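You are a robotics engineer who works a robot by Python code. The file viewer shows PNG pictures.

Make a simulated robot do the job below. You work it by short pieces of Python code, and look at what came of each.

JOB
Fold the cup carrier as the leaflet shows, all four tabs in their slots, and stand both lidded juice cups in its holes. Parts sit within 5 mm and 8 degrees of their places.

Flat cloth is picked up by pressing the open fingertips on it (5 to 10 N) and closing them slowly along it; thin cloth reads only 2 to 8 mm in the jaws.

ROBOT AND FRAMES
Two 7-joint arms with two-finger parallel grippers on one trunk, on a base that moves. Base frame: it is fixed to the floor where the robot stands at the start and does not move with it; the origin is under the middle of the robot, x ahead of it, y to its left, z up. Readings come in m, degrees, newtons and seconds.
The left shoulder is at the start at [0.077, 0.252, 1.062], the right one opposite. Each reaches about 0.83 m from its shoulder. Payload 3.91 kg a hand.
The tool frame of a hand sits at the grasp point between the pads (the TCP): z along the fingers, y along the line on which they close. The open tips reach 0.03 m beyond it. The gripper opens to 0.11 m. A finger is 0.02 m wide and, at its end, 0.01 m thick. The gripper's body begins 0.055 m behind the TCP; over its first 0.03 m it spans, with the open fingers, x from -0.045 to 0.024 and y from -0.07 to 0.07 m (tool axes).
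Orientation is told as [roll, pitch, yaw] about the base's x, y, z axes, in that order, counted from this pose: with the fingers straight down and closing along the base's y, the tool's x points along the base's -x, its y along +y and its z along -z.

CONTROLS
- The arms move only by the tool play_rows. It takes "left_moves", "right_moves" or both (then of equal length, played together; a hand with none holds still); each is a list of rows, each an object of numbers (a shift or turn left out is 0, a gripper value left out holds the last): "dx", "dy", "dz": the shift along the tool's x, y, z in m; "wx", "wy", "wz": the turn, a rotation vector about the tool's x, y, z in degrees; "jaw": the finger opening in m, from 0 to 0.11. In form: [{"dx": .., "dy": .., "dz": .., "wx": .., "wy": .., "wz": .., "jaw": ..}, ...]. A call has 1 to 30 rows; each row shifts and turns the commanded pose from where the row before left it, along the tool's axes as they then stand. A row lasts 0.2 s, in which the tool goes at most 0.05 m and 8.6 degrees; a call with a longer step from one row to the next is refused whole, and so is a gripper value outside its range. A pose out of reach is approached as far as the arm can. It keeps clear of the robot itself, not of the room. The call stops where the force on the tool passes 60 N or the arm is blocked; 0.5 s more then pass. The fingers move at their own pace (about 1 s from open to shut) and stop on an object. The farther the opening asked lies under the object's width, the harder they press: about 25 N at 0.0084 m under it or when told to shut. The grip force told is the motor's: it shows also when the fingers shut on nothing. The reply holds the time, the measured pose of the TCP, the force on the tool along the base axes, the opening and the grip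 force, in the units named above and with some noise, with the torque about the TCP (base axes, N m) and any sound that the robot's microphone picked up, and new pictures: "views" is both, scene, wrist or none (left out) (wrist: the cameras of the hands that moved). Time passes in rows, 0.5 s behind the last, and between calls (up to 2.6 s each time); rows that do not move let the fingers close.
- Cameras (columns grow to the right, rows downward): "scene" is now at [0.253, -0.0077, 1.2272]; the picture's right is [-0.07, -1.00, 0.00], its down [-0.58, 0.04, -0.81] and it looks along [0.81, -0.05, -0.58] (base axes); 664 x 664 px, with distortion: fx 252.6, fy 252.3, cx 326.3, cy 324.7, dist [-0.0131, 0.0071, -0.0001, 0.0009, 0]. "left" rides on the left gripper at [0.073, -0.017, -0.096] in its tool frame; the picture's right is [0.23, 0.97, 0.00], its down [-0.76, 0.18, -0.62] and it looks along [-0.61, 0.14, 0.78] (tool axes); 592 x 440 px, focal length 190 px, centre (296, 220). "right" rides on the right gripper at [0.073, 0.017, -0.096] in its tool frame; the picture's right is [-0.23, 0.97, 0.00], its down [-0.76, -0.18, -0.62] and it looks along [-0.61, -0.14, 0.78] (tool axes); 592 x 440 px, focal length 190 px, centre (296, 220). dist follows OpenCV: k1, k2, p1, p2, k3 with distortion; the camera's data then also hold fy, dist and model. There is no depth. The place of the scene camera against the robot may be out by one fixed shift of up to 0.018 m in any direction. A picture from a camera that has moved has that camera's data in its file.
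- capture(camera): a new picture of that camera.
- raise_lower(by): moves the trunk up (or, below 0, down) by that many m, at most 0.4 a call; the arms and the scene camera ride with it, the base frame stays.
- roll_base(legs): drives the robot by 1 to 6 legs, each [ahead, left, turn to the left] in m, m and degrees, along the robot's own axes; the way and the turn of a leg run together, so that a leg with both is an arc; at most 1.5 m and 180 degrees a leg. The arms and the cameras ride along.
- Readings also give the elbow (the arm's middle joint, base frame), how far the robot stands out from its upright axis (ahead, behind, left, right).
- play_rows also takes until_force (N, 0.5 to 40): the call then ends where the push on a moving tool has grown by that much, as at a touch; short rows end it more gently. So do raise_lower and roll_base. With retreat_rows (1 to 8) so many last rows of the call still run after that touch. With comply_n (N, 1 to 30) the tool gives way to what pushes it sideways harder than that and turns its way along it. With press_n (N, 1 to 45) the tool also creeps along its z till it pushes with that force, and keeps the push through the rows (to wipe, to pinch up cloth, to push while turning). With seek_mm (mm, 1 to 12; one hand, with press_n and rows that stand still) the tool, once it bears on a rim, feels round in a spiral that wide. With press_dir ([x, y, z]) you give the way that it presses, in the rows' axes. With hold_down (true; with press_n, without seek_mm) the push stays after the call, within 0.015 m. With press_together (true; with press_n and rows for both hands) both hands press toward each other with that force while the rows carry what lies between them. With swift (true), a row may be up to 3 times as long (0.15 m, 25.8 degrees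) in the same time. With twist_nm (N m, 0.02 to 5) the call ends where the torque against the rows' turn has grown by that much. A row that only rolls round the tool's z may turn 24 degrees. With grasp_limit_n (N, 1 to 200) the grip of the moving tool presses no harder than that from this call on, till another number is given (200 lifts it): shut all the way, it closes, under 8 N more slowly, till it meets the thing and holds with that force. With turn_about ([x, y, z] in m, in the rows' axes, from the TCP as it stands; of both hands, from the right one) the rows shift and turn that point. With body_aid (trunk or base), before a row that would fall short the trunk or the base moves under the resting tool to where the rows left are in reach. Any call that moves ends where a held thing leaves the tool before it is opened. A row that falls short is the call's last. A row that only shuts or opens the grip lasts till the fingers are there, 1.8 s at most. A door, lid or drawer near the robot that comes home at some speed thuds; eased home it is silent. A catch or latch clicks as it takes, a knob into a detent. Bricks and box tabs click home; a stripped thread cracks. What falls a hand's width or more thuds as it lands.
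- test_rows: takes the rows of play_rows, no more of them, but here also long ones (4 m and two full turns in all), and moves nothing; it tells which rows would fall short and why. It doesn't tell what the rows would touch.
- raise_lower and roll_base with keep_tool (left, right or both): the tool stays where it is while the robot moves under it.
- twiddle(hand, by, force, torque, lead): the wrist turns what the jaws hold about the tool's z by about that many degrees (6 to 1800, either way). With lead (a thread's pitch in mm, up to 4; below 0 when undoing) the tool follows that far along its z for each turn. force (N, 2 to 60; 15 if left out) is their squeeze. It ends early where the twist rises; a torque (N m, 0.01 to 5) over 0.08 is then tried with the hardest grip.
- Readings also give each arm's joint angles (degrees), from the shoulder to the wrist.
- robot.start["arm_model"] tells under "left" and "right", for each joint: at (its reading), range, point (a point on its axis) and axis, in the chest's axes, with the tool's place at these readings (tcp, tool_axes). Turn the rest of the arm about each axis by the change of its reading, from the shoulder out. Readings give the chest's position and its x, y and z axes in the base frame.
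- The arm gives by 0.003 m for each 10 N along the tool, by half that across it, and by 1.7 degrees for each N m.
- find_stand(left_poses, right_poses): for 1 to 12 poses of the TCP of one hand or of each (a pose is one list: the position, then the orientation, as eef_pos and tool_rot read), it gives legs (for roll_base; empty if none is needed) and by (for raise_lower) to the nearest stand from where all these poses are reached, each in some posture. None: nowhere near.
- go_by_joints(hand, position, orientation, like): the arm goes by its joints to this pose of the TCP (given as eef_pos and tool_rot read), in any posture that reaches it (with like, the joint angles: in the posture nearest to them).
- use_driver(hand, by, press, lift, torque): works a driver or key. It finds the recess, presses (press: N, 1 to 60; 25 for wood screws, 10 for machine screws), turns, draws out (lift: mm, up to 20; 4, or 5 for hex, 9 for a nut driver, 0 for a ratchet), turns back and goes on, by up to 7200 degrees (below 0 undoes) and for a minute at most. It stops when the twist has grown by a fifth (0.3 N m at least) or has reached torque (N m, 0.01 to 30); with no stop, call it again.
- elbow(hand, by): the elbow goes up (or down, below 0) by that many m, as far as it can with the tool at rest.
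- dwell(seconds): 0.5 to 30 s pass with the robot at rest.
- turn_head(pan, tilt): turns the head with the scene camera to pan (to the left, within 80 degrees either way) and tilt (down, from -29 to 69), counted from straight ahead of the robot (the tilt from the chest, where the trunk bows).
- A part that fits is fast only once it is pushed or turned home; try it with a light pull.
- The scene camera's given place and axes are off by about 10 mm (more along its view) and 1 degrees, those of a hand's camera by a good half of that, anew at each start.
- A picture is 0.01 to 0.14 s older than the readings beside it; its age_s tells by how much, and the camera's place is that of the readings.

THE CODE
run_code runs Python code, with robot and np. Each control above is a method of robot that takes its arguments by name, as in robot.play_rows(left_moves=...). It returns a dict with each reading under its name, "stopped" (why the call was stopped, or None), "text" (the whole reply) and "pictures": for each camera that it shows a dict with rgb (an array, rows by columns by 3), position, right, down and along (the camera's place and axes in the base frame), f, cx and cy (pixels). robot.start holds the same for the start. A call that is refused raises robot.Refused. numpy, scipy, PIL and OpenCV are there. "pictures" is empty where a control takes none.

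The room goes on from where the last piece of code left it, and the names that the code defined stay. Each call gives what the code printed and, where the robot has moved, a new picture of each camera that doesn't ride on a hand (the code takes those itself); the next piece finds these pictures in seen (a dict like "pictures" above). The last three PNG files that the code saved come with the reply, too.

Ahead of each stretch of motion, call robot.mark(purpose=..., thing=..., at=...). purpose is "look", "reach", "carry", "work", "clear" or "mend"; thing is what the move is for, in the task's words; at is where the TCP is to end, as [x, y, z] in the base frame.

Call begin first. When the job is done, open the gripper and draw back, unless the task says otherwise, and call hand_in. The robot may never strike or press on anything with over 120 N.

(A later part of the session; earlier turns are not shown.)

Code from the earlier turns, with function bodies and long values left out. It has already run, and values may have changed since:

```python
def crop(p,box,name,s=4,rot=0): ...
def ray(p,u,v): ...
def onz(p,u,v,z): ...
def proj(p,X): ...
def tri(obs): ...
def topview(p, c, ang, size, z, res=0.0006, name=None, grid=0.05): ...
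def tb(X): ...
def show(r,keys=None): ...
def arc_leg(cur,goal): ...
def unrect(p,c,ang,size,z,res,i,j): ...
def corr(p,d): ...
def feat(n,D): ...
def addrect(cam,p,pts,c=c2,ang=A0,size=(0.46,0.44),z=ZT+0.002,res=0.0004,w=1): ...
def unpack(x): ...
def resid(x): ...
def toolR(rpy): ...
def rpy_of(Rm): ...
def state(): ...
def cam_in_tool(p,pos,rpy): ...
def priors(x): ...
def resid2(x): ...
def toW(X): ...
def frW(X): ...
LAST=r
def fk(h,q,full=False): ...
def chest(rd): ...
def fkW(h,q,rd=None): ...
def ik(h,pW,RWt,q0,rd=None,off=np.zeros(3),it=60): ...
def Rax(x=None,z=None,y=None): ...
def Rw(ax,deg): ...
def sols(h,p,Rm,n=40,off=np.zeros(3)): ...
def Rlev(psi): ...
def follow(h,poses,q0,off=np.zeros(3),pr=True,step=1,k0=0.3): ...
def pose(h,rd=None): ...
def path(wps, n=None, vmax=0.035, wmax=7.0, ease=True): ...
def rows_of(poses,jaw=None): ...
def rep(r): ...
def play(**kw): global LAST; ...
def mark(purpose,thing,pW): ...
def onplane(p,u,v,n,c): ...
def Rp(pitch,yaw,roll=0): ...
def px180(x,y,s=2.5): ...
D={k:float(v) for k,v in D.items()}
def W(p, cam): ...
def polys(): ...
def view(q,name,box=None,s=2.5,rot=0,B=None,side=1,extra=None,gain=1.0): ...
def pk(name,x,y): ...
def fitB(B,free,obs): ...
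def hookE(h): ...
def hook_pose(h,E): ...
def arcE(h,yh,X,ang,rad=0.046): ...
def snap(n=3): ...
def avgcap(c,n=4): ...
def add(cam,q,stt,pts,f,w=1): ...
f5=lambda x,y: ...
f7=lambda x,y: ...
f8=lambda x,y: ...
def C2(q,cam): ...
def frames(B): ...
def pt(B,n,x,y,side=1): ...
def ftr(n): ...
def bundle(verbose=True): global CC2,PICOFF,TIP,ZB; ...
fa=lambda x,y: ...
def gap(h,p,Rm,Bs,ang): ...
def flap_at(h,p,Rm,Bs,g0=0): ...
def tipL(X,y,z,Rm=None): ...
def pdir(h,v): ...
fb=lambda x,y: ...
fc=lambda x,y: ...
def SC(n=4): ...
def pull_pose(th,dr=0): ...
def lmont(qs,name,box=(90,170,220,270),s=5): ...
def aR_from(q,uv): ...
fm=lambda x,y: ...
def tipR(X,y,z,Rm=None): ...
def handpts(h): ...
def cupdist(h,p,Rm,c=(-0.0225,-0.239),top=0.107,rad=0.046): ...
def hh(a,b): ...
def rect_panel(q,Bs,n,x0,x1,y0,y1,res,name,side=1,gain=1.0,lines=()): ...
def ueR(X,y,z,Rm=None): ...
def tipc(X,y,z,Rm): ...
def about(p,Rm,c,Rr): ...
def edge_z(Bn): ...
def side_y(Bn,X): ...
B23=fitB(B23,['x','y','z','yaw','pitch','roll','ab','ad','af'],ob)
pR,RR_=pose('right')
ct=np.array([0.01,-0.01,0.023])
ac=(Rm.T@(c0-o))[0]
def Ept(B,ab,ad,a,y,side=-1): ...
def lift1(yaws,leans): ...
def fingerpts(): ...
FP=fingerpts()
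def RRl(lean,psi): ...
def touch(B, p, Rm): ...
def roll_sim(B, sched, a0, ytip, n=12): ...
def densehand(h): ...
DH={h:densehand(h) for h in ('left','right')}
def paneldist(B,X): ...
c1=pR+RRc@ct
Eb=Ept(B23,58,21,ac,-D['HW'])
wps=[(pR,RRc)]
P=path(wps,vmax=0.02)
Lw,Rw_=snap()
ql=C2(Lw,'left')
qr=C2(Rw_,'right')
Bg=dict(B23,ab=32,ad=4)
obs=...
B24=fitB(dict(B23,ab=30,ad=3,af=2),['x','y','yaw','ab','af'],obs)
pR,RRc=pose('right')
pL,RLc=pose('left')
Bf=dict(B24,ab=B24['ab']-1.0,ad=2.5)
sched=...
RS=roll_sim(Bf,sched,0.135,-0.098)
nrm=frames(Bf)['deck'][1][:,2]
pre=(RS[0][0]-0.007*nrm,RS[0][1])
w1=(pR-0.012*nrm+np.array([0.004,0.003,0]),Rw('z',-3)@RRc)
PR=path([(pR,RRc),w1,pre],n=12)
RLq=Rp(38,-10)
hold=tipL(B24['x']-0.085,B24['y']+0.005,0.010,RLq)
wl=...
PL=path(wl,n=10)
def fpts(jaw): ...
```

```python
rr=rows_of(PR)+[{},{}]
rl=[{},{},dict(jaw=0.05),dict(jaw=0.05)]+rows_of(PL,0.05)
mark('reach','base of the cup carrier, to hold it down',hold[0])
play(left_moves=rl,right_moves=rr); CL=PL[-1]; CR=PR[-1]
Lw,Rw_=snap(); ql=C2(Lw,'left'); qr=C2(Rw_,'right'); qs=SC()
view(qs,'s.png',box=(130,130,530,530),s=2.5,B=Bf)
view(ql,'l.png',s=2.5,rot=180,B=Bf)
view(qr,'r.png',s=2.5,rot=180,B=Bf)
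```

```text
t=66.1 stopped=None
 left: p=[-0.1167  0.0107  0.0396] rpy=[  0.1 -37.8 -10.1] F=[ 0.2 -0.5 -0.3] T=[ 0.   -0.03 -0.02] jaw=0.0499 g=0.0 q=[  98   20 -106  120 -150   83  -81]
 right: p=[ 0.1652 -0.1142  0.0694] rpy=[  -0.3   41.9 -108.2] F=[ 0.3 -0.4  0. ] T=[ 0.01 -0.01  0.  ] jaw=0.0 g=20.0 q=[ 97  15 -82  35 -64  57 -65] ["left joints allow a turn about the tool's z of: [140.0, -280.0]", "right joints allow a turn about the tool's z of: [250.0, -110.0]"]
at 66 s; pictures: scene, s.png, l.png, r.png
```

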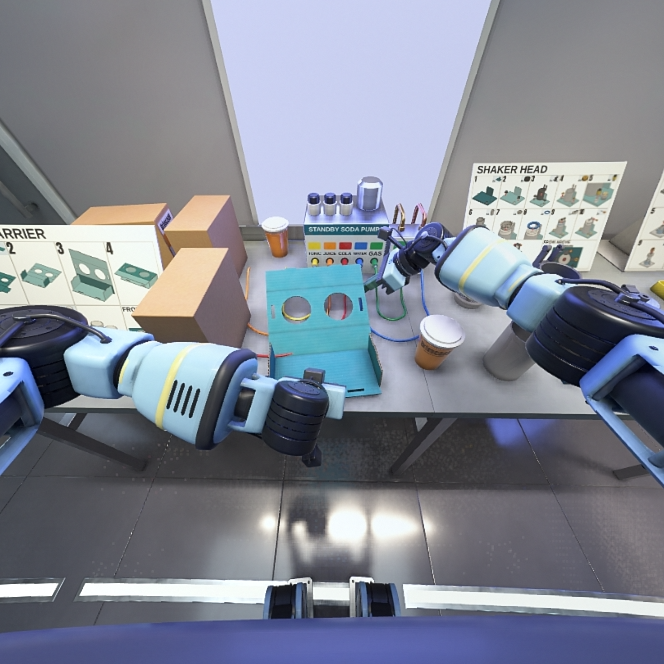

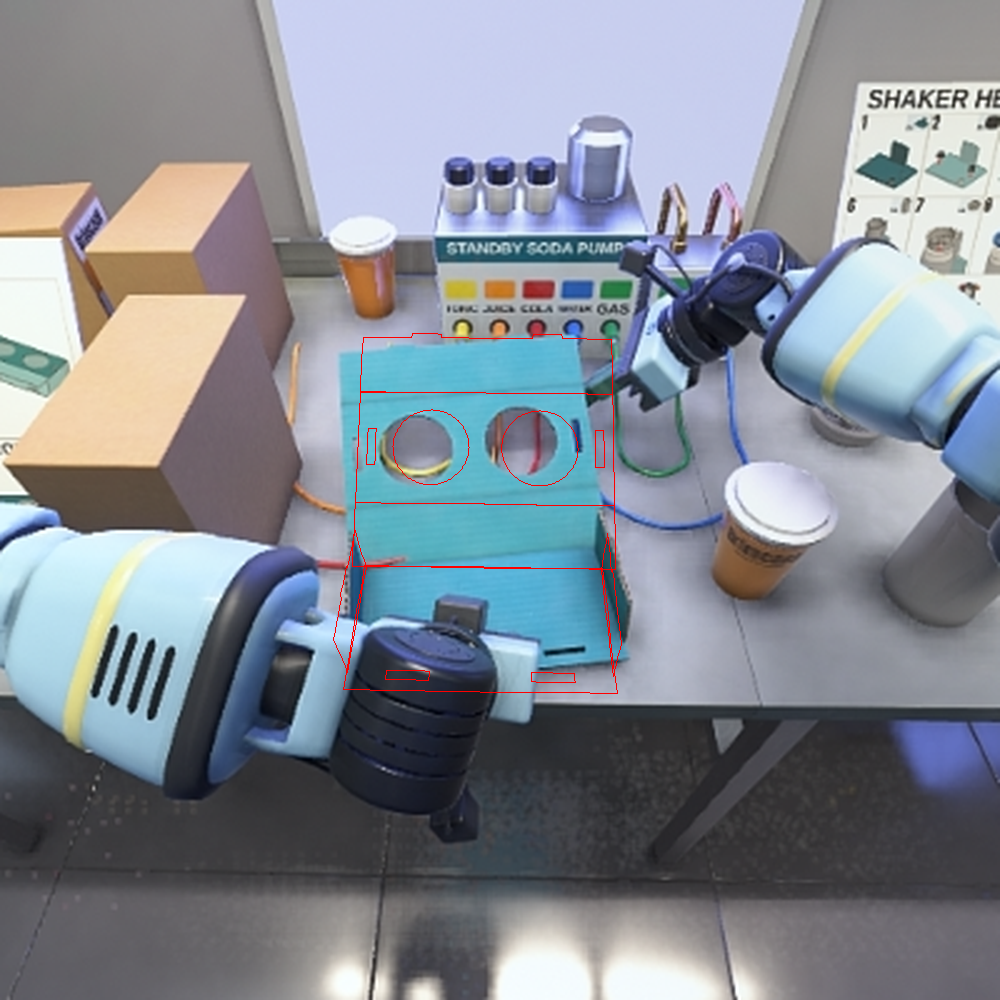

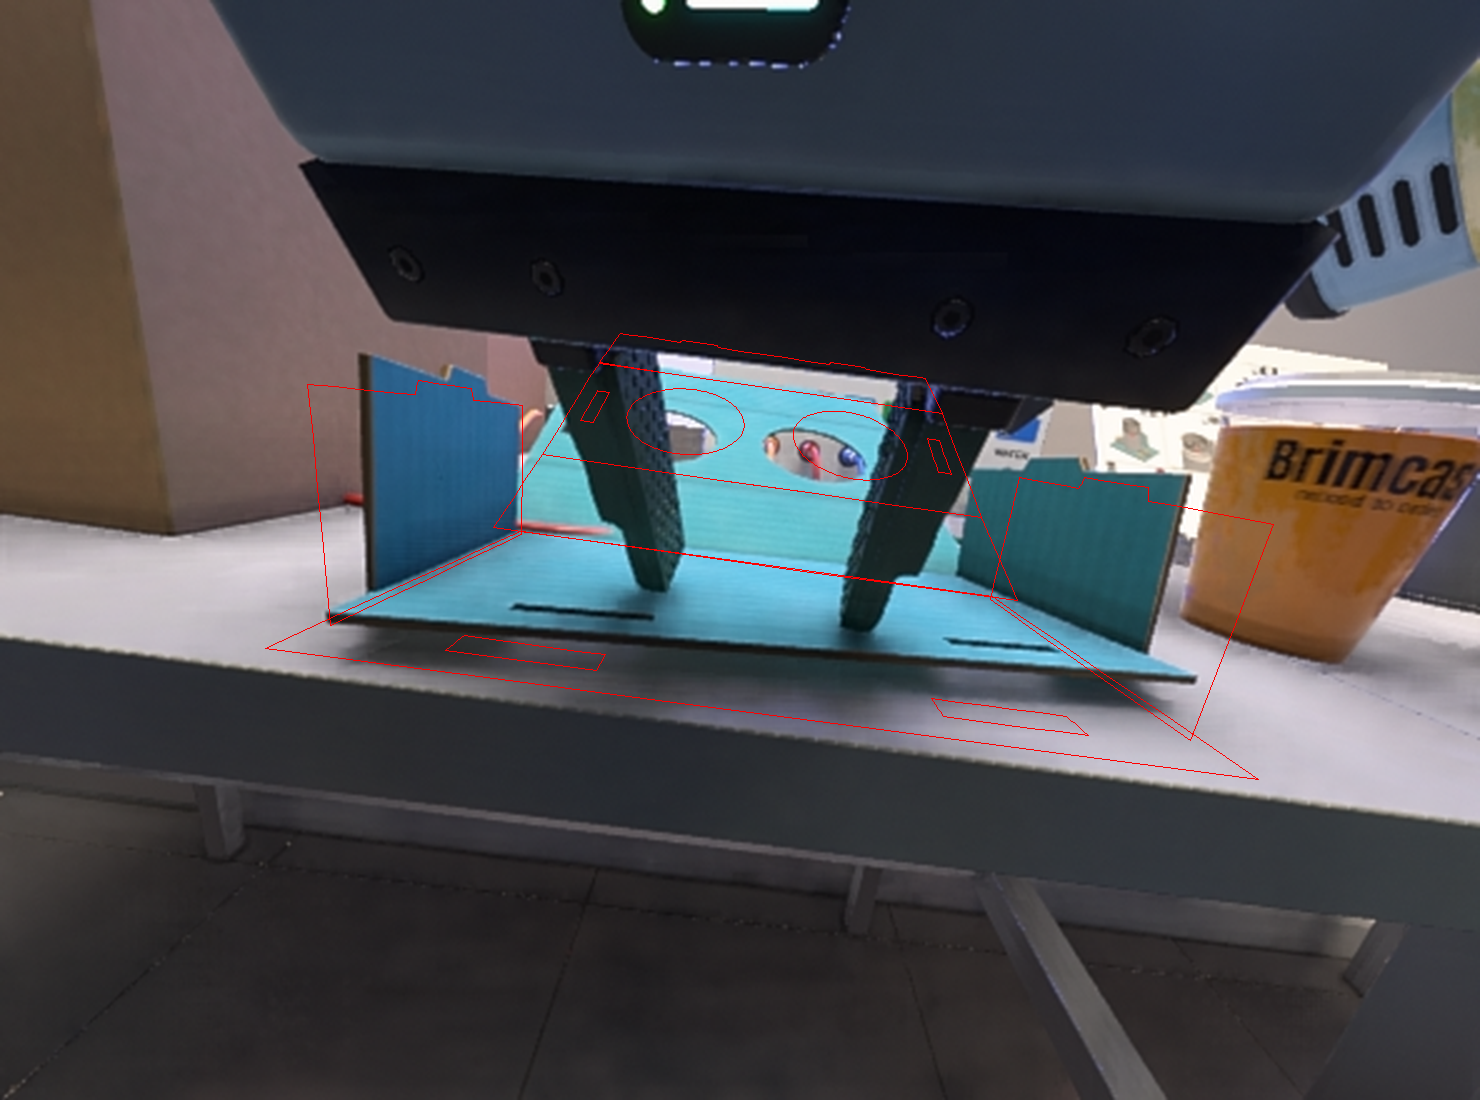

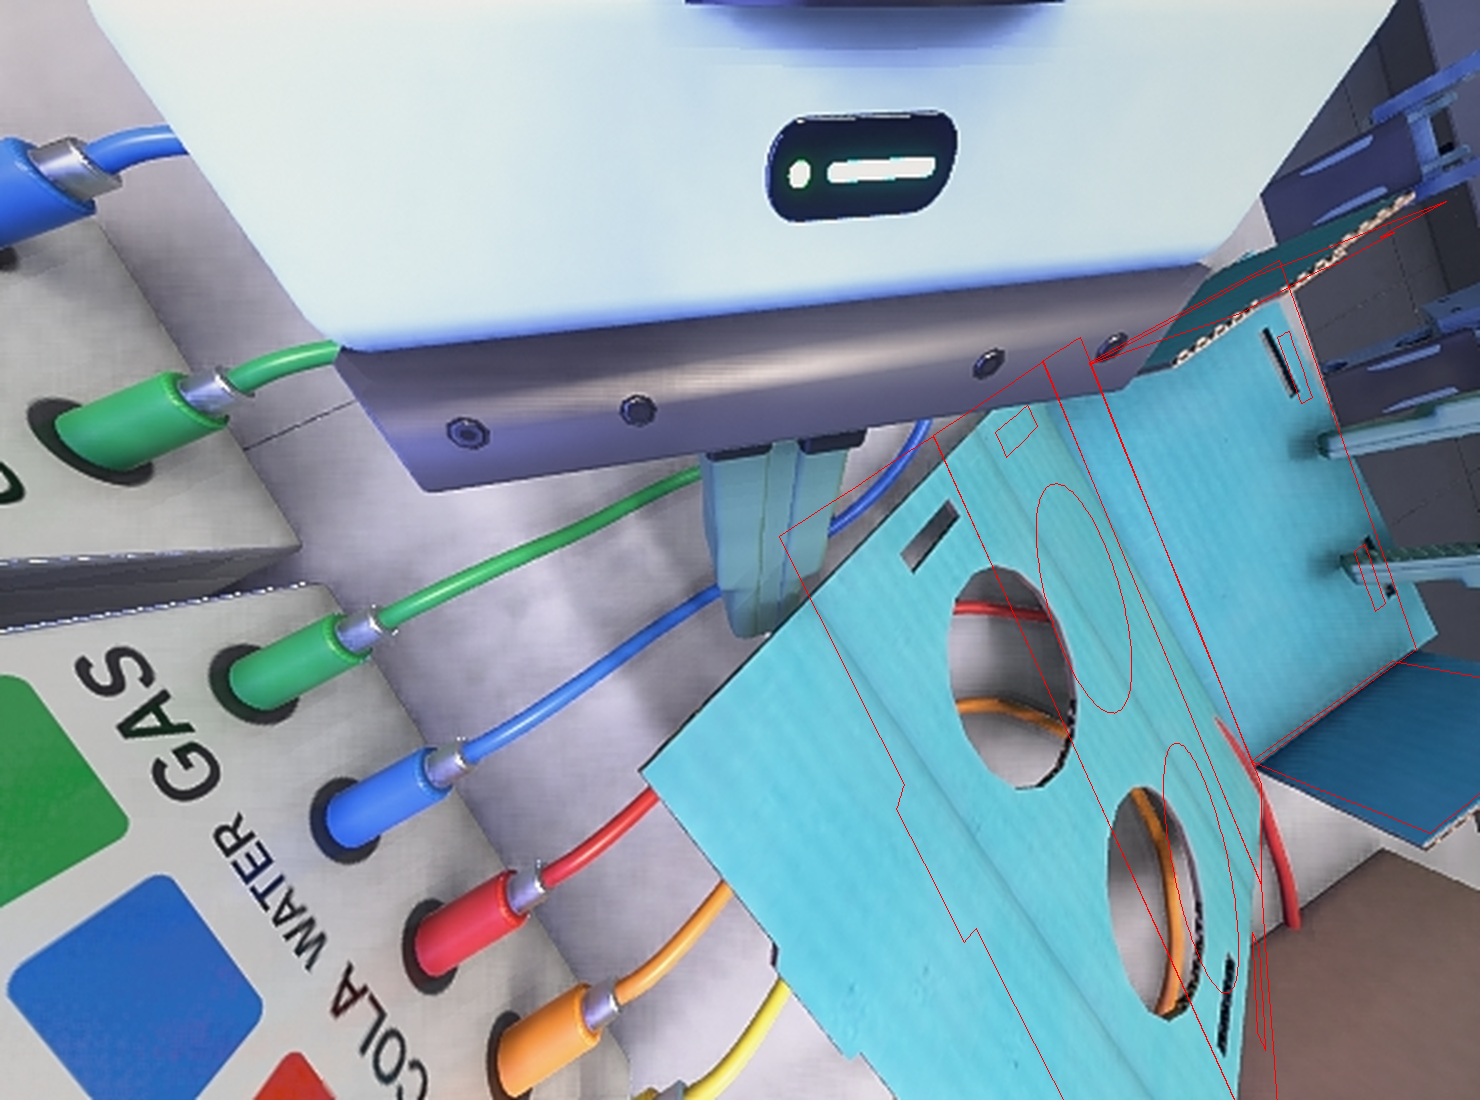

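```python
obs=[(qr,ftr('farR'),px180(642,771)),(qr,ftr('dfR'),px180(808,600)),(qr,ftr('FL'),px180(1435,633)),(qr,ftr('dslotR'),px180(929,536)),(qr,ftr('holeR'),px180(1011,675)),(qr,ftr('slotR'),px180(1281,362)),
     (ql,ftr('FL'),px180(328,612)),(ql,ftr('FR'),px180(1195,677)),(ql,ftr('foL'),px180(371,355)),(ql,ftr('foR'),px180(1185,475)),(ql,ftr('HL'),px180(378,590)),(ql,ftr('HR'),px180(1143,649)),
     (qs,ftr('farL'),pk('s.png',340,353)),(qs,ftr('farR'),pk('s.png',577,337)),(qs,ftr('FR'),pk('s.png',629,658))]
B25=fitB(dict(Bf,yaw=8,pitch=6),['x','y','z','yaw','pitch','roll','ab','ad','af','aL','aR'],obs)
view(ql,'l.png',s=2.5,rot=180,B=B25)
view(qr,'r.png',s=2.5,rot=180,B=B25)
pL,RLc=pose('left'); o,F=frames(B25)['base']
for s_ in (1,-1): print('tip in base',(F.T@(pL+RLc@np.array([0.01,s_*0.03,0.031])-o)).round(4))
```

```text
res [ 0.4  0.4 -0.2 -0.8 -0.1 -0.9  0.9  0.2 -0.7  0.9  1.3 -0.7 -0.6  0.4 -0.7  1.1 -0.   0.  -0.   0.5  1.7 -0.7 -0.9 -1.6 -0.1 -0.9 -1.2 -1.5 -0.4 -2.3]
{'x': -0.0047, 'y': 0.0069, 'yaw': 7.0863, 'aL': 88.5348, 'aR': 92.579, 'ab': 28.2108, 'ad': 1.6232, 'af': -1.3395, 'z': -0.0012, 'pitch': 4.2276, 'roll': -0.0554}
tip in base [-0.0916  0.043   0.0023]
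tip in base [-0.1092 -0.0143  0.0009]
at 66 s; pictures: l.png, r.png
```

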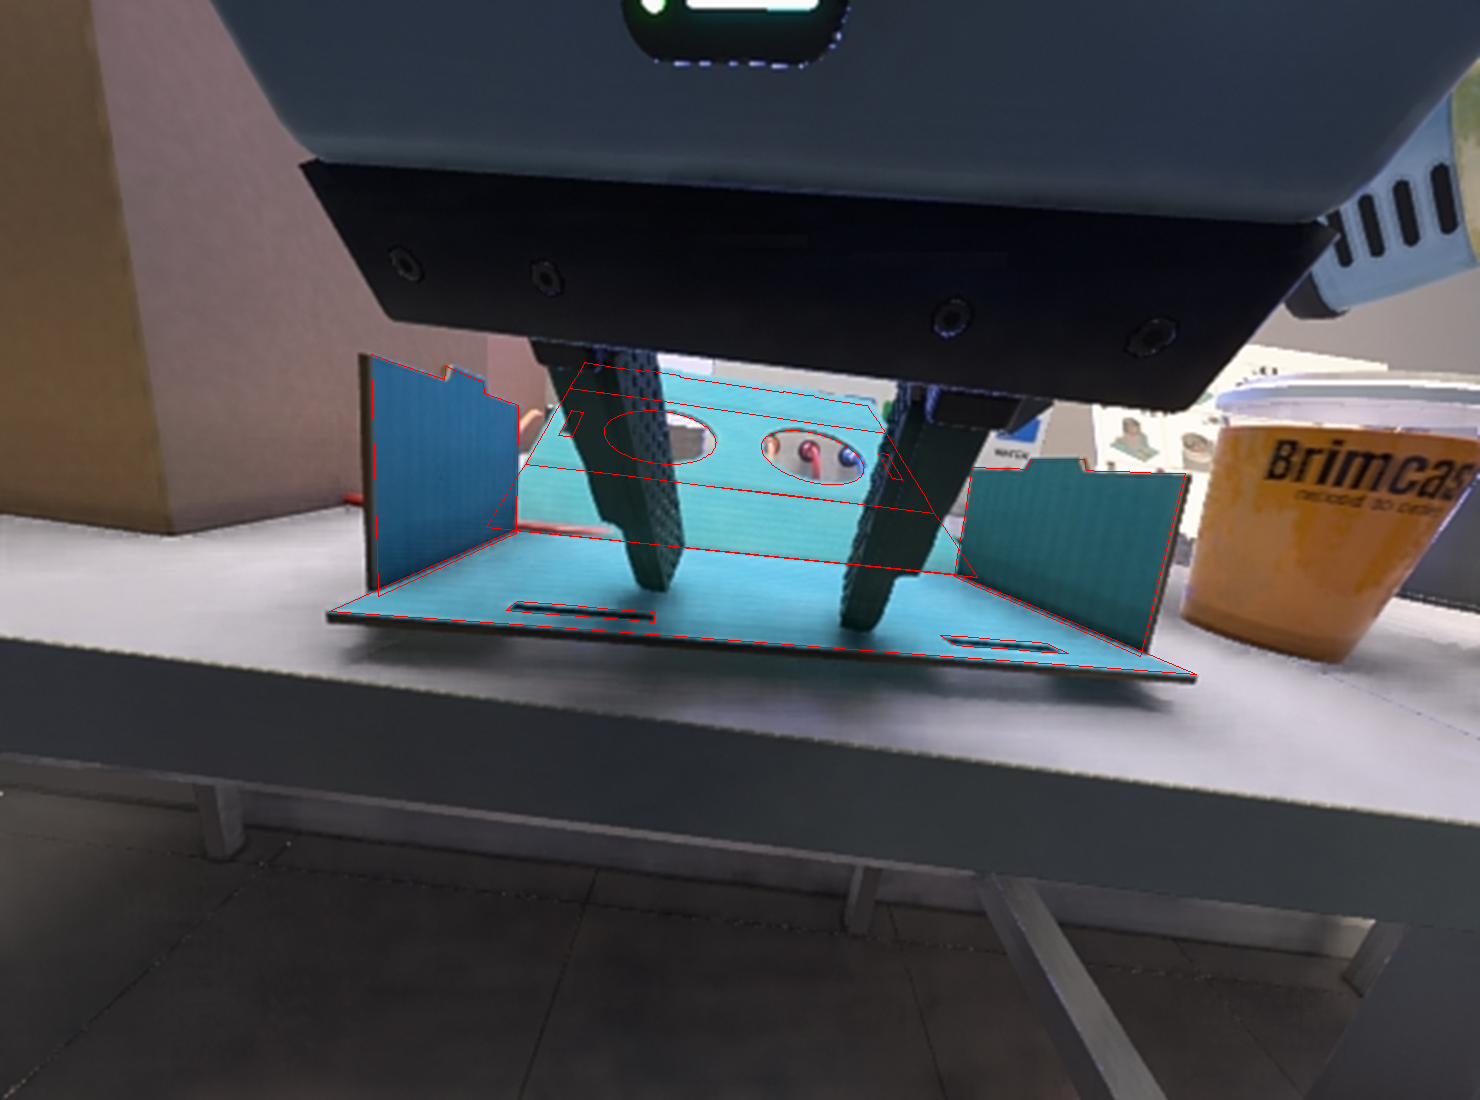

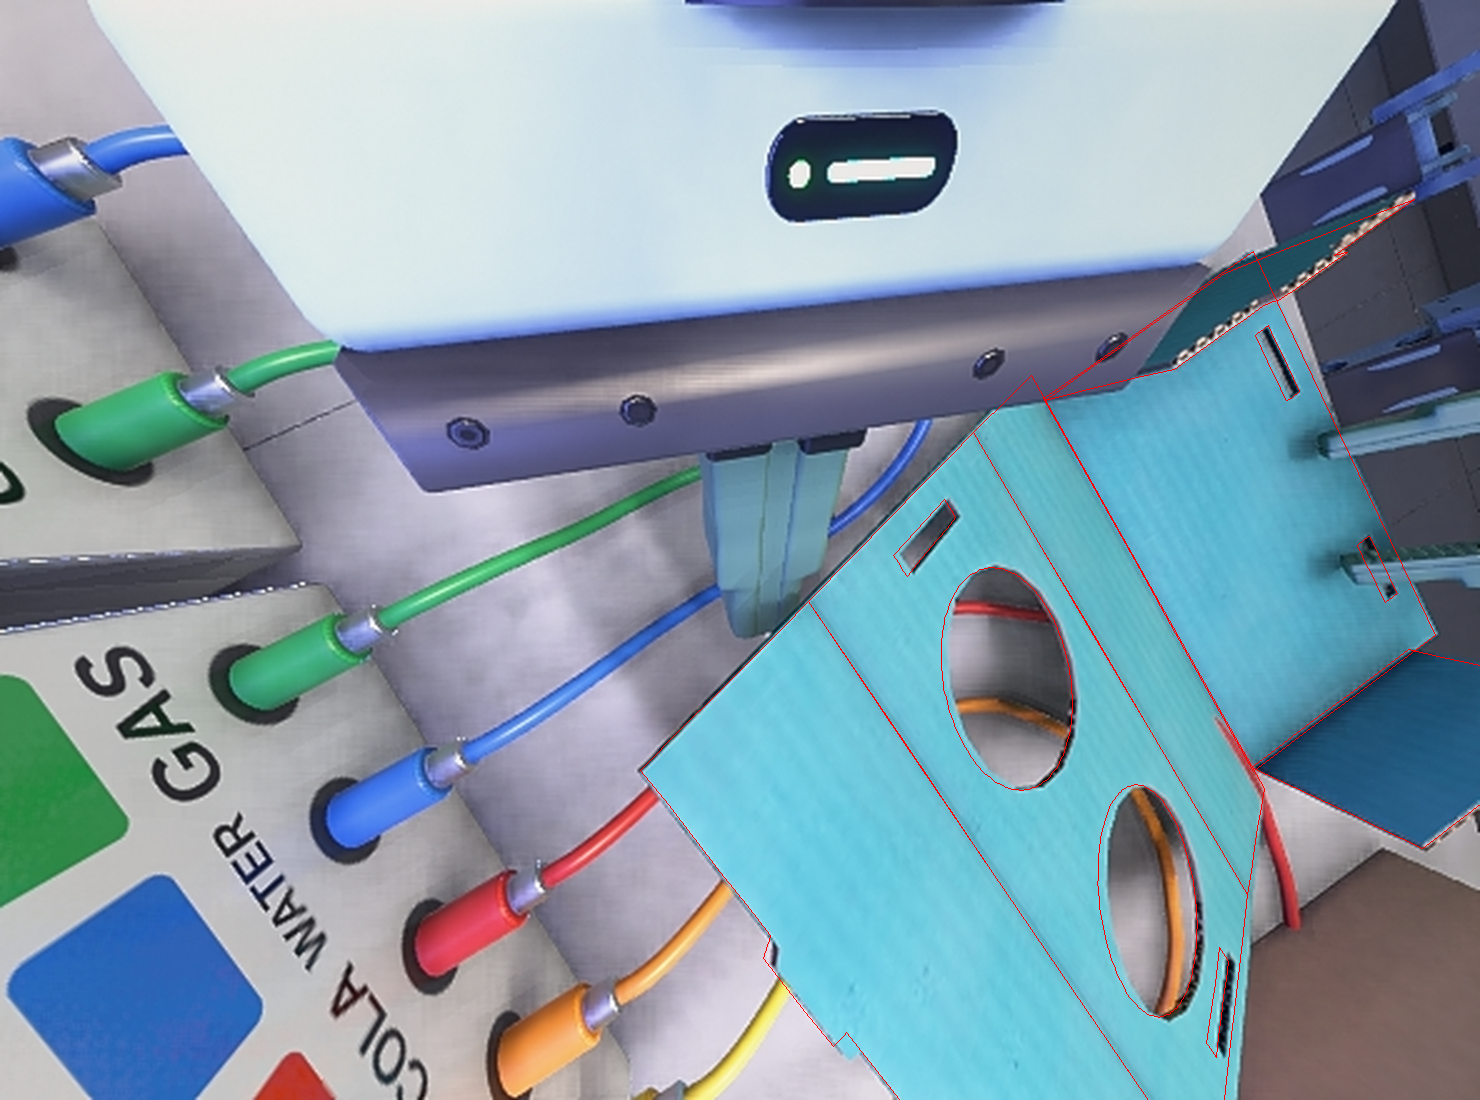

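```python
print(touch(B25,*pose('right')))
Bt=dict(B25,x=-0.020,y=0.004,yaw=0.0,pitch=0,roll=0,z=-0.003)
Bflat=dict(B25,pitch=0,roll=0,z=-0.003)
def carry(w,B0,B1):
    o0,F0=frames(B0)['base']; o1,F1=frames(B1)['base']; T=F1@F0.T
    return (o1+T@(w[0]-o0),T@w[1])
pL,RLc=pose('left')
w0=(np.array([pL[0]-0.0003,pL[1],0.0300]),RLc)
w1=carry(w0,Bflat,Bt); print(w1[0].round(4),rpy_of(w1[1]).round(1))
print([ (ad,paneldist(dict(Bt,ab=90,ad=ad),w1[0]+DH['left']@w1[1].T)) for ad in (27,40,45,50)])
print(touch(Bt,*pose('right')))
for f in np.linspace(0,1,5):
    Bi={k:Bflat[k]+f*(Bt[k]-Bflat[k]) for k in Bt}; print(f,touch(Bi,*pose('right')))
```

```text
(np.float64(0.000749692501597255), np.int64(363), array([ 0.1048, -0.1238, -0.0019]))
[-0.1309  0.0216  0.03  ] [  0.1 -37.8 -17.2]
[(27, {'back': 0.098, 'deck': 0.06, 'front': 0.064, 'L': 0.028, 'R': 0.075}), (40, {'back': 0.098, 'deck': 0.039, 'front': 0.039, 'L': 0.028, 'R': 0.075}), (45, {'back': 0.098, 'deck': 0.03, 'front': 0.029, 'L': 0.028, 'R': 0.075}), (50, {'back': 0.098, 'deck': 0.02, 'front': 0.018, 'L': 0.028, 'R': 0.075})]
(np.float64(-0.005084873586853501), np.int64(460), array([ 0.1333, -0.1238,  0.0039]))
0.0 (np.float64(0.01090873831792517), np.int64(362), array([ 0.1051, -0.1241, -0.0121]))
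0.25 (np.float64(0.0032515130511598734), np.int64(512), array([ 0.109 , -0.1239, -0.0044]))
0.5 (np.float64(0.0005248214334962857), np.int64(495), array([ 0.1169, -0.124 , -0.0017]))
0.75 (np.float64(-0.0021280038980495504), np.int64(478), array([ 0.125 , -0.1239,  0.001 ]))
1.0 (np.float64(-0.005084873586853501), np.int64(460), array([ 0.1333, -0.1238,  0.0039]))
at 66 s; pictures: none, as the robot has not moved
```

```python
wa=(np.array([pL[0],pL[1],0.0315]),RLc); wb=(np.array([w1[0][0],w1[0][1],0.0315]),w1[1])
rl=rows_of(path([(pL,RLc),wa],n=2,ease=False))+[{},{}]+rows_of(path([wa,wb],n=5))+[{}]
mark('work','base of the cup carrier, held down',w1[0])
play(left_moves=rl,press_n=18,press_dir=pdir('left',[0,0,-1]),hold_down=True)
Lw,Rw_=snap(); ql=C2(Lw,'left'); qr=C2(Rw_,'right'); qs=SC()
Bg=dict(Bt,ab=29.5,ad=2)
view(ql,'l.png',s=2.5,rot=180,B=Bg)
view(qr,'r.png',s=2.5,rot=180,B=Bg)
```

```text
t=68.5 stopped=None
 left: p=[-0.1279  0.0191  0.0317] rpy=[ -0.3 -39.3 -17.1] F=[ 4.7 -3.8 15.4] T=[-0.02 -0.35  0.07] jaw=0.0498 g=0.0 q=[  98   24 -110  124 -155   78  -84]
 right: p=[ 0.1649 -0.1146  0.0691] rpy=[  -0.3   41.9 -108.2] F=[-0.3 -0.5 -0.6] T=[0.01 0.02 0.03] jaw=0.0 g=19.8 q=[ 97  15 -82  35 -63  58 -65] ["left joints allow a turn about the tool's z of: [130.0, -280.0]"]
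at 68 s; pictures: scene, l.png, r.png
```

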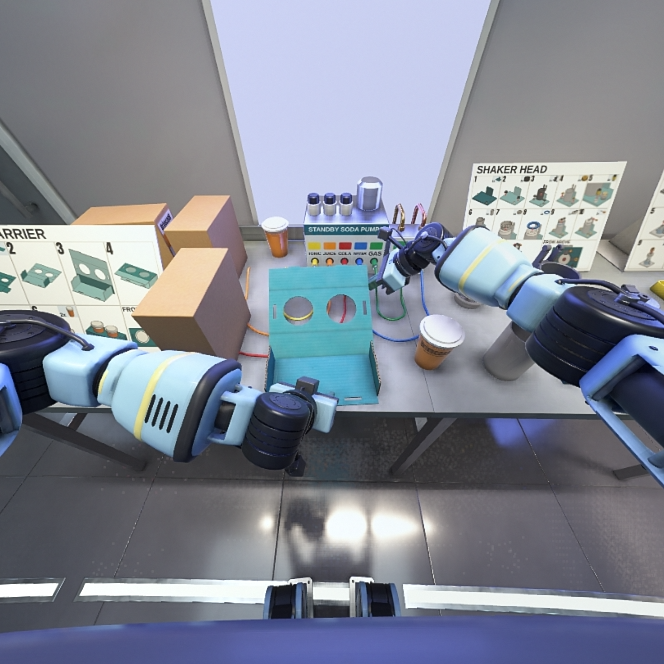

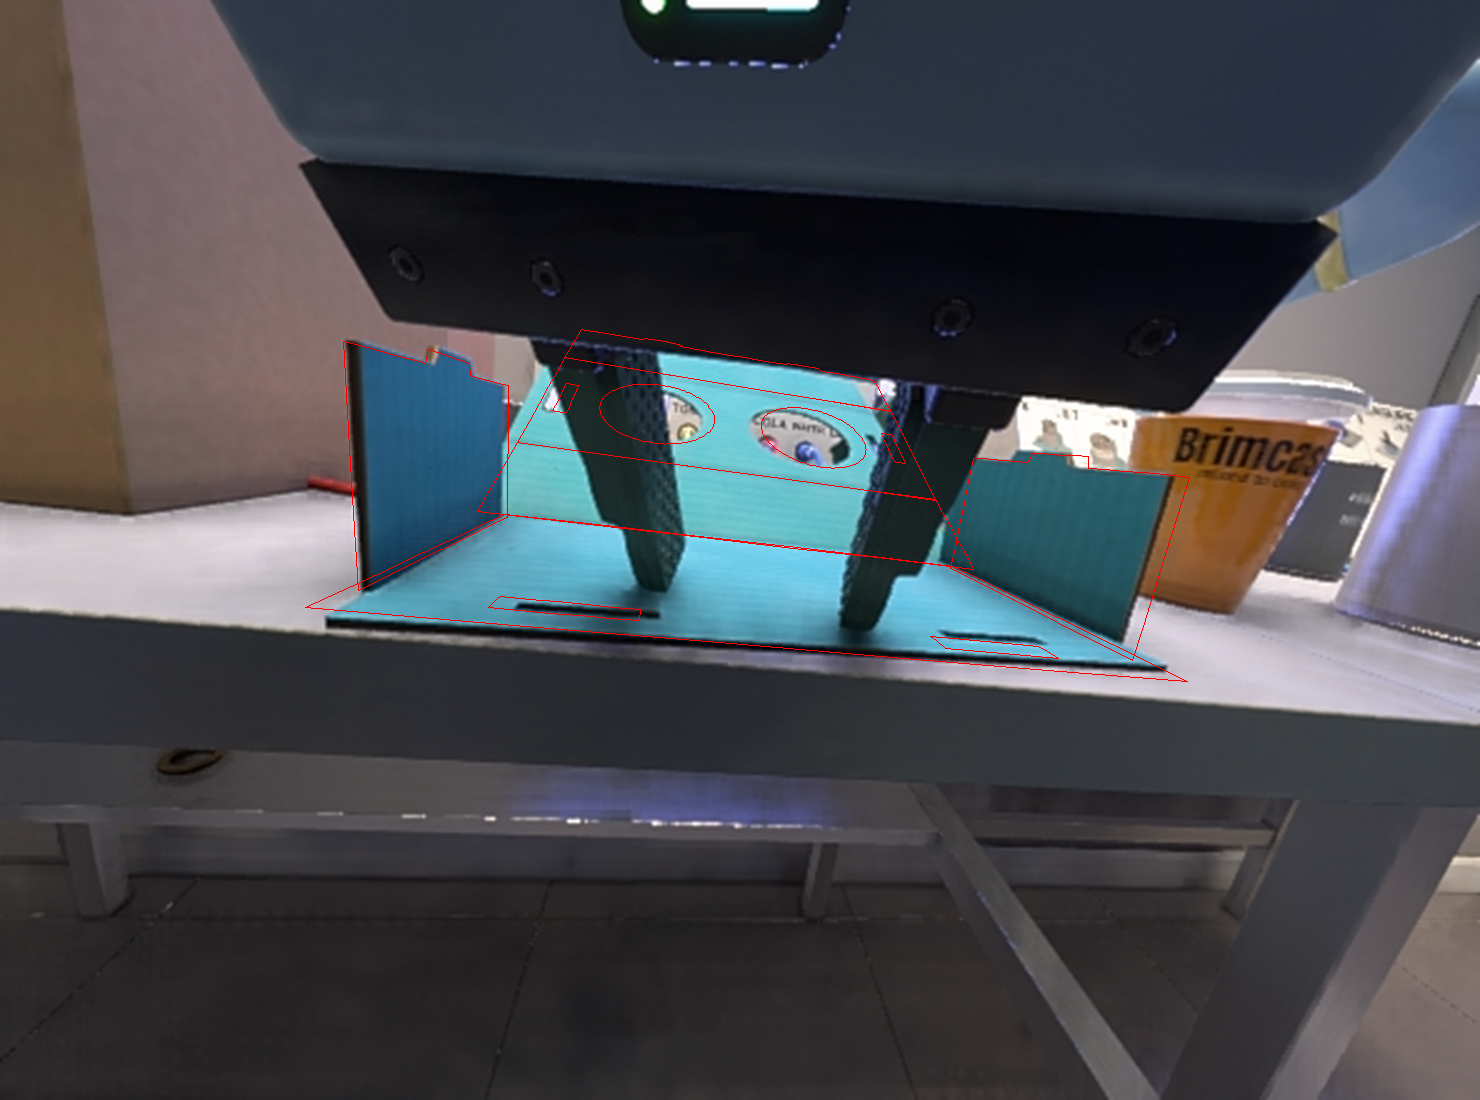

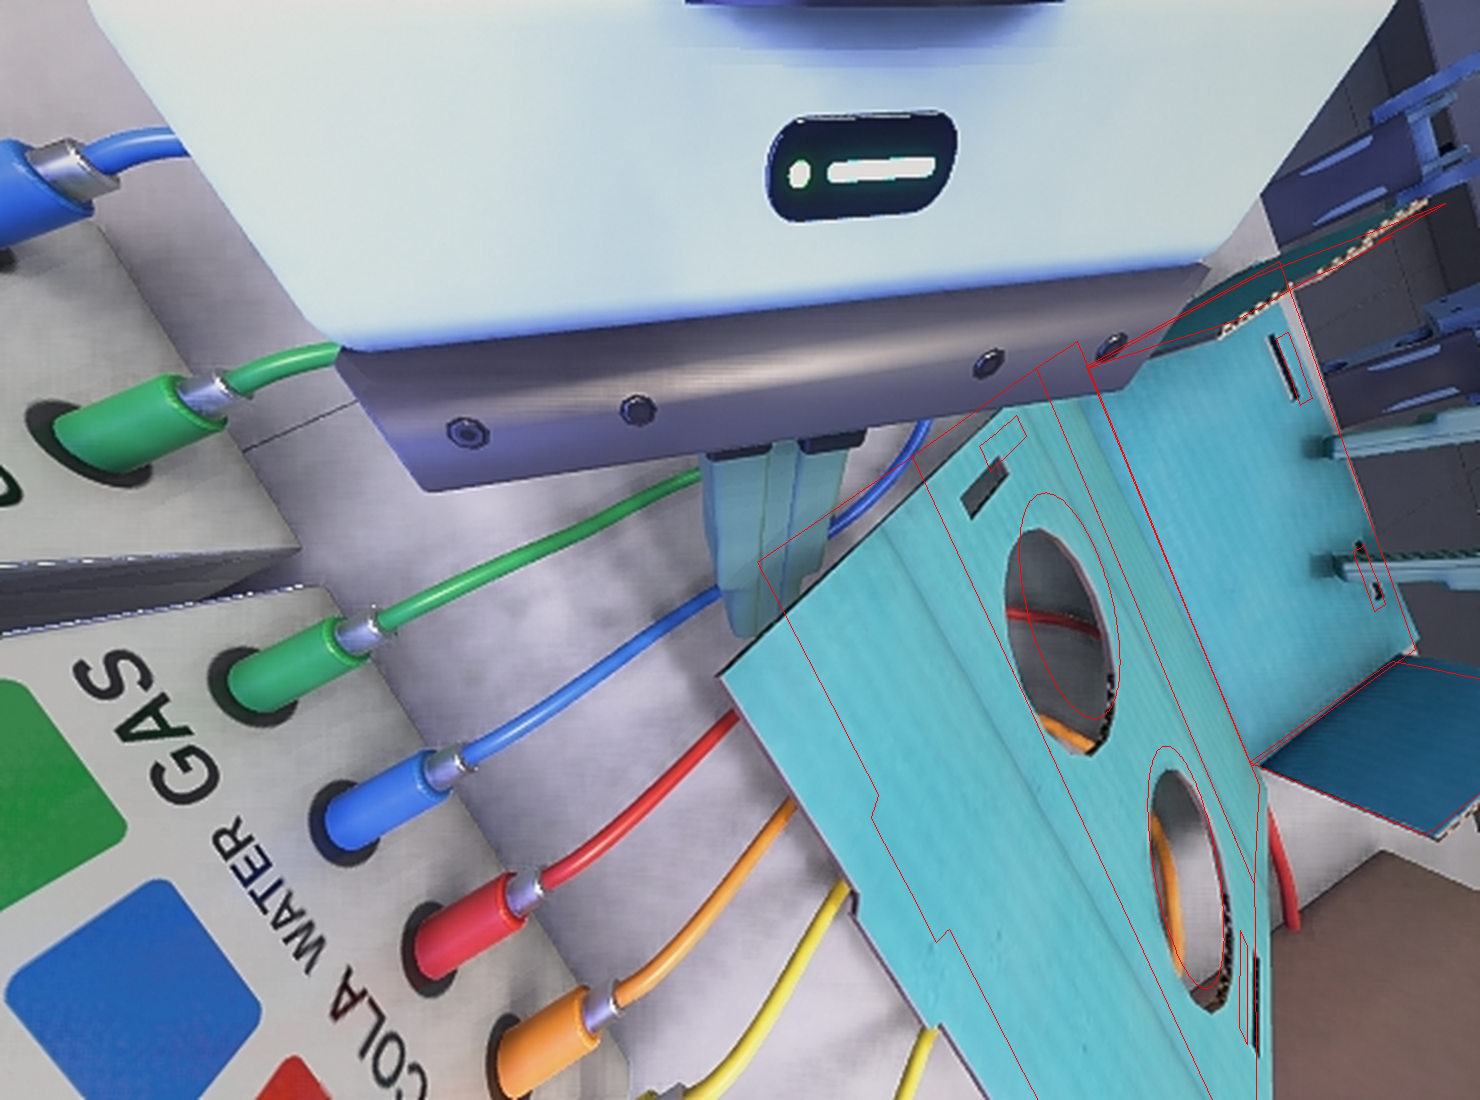

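```python
obs=[(qr,ftr('farR'),px180(721,675)),(qr,ftr('dfR'),px180(881,527)),(qr,ftr('FL'),px180(1419,640)),(qr,ftr('dslotR'),px180(984,487)),(qr,ftr('holeR'),px180(1058,638)),(qr,ftr('slotR'),px180(1286,367)),
     (ql,ftr('FL'),px180(327,617)),(ql,ftr('FR'),px180(1165,665)),(ql,ftr('foL'),px180(361,343)),(ql,ftr('foR'),px180(1167,476)),(ql,ftr('HL'),px180(371,590)),(ql,ftr('HR'),px180(1121,638))]
B26=fitB(Bg,['x','y','z','yaw','pitch','roll','ab','ad','af','aL','aR'],obs)
view(ql,'l.png',s=2.5,rot=180,B=B26)
view(qr,'r.png',s=2.5,rot=180,B=B26)
print(touch(B26,*pose('right')))
pL,RLc=pose('left'); o,F=frames(B26)['base']
for s_ in (1,-1): print('tip in base',(F.T@(pL+RLc@np.array([0.01,s_*0.03,0.031])-o)).round(4))
```

```text
res [-0.  -0.6  0.2  0.4  1.5  0.9  1.2  0.9 -0.8  0.7  1.5  0.3  0.2  0.2 -0.4  0.6 -0.1  0.6 -0.   1.4  1.3  0.   0.6 -0.9]
{'x': -0.0162, 'y': 0.0058, 'yaw': 3.5171, 'aL': 90.2572, 'aR': 95.1313, 'ab': 22.4801, 'ad': 5.8269, 'af': -0.9892, 'z': 0.0017, 'pitch': -2.1705, 'roll': -0.2218}
(np.float64(0.006098705761471151), np.int64(499), array([ 0.1171, -0.124 , -0.0073]))
tip in base [-0.089   0.0438  0.0019]
tip in base [-0.1103 -0.0123  0.0027]
at 68 s; pictures: l.png, r.png
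```

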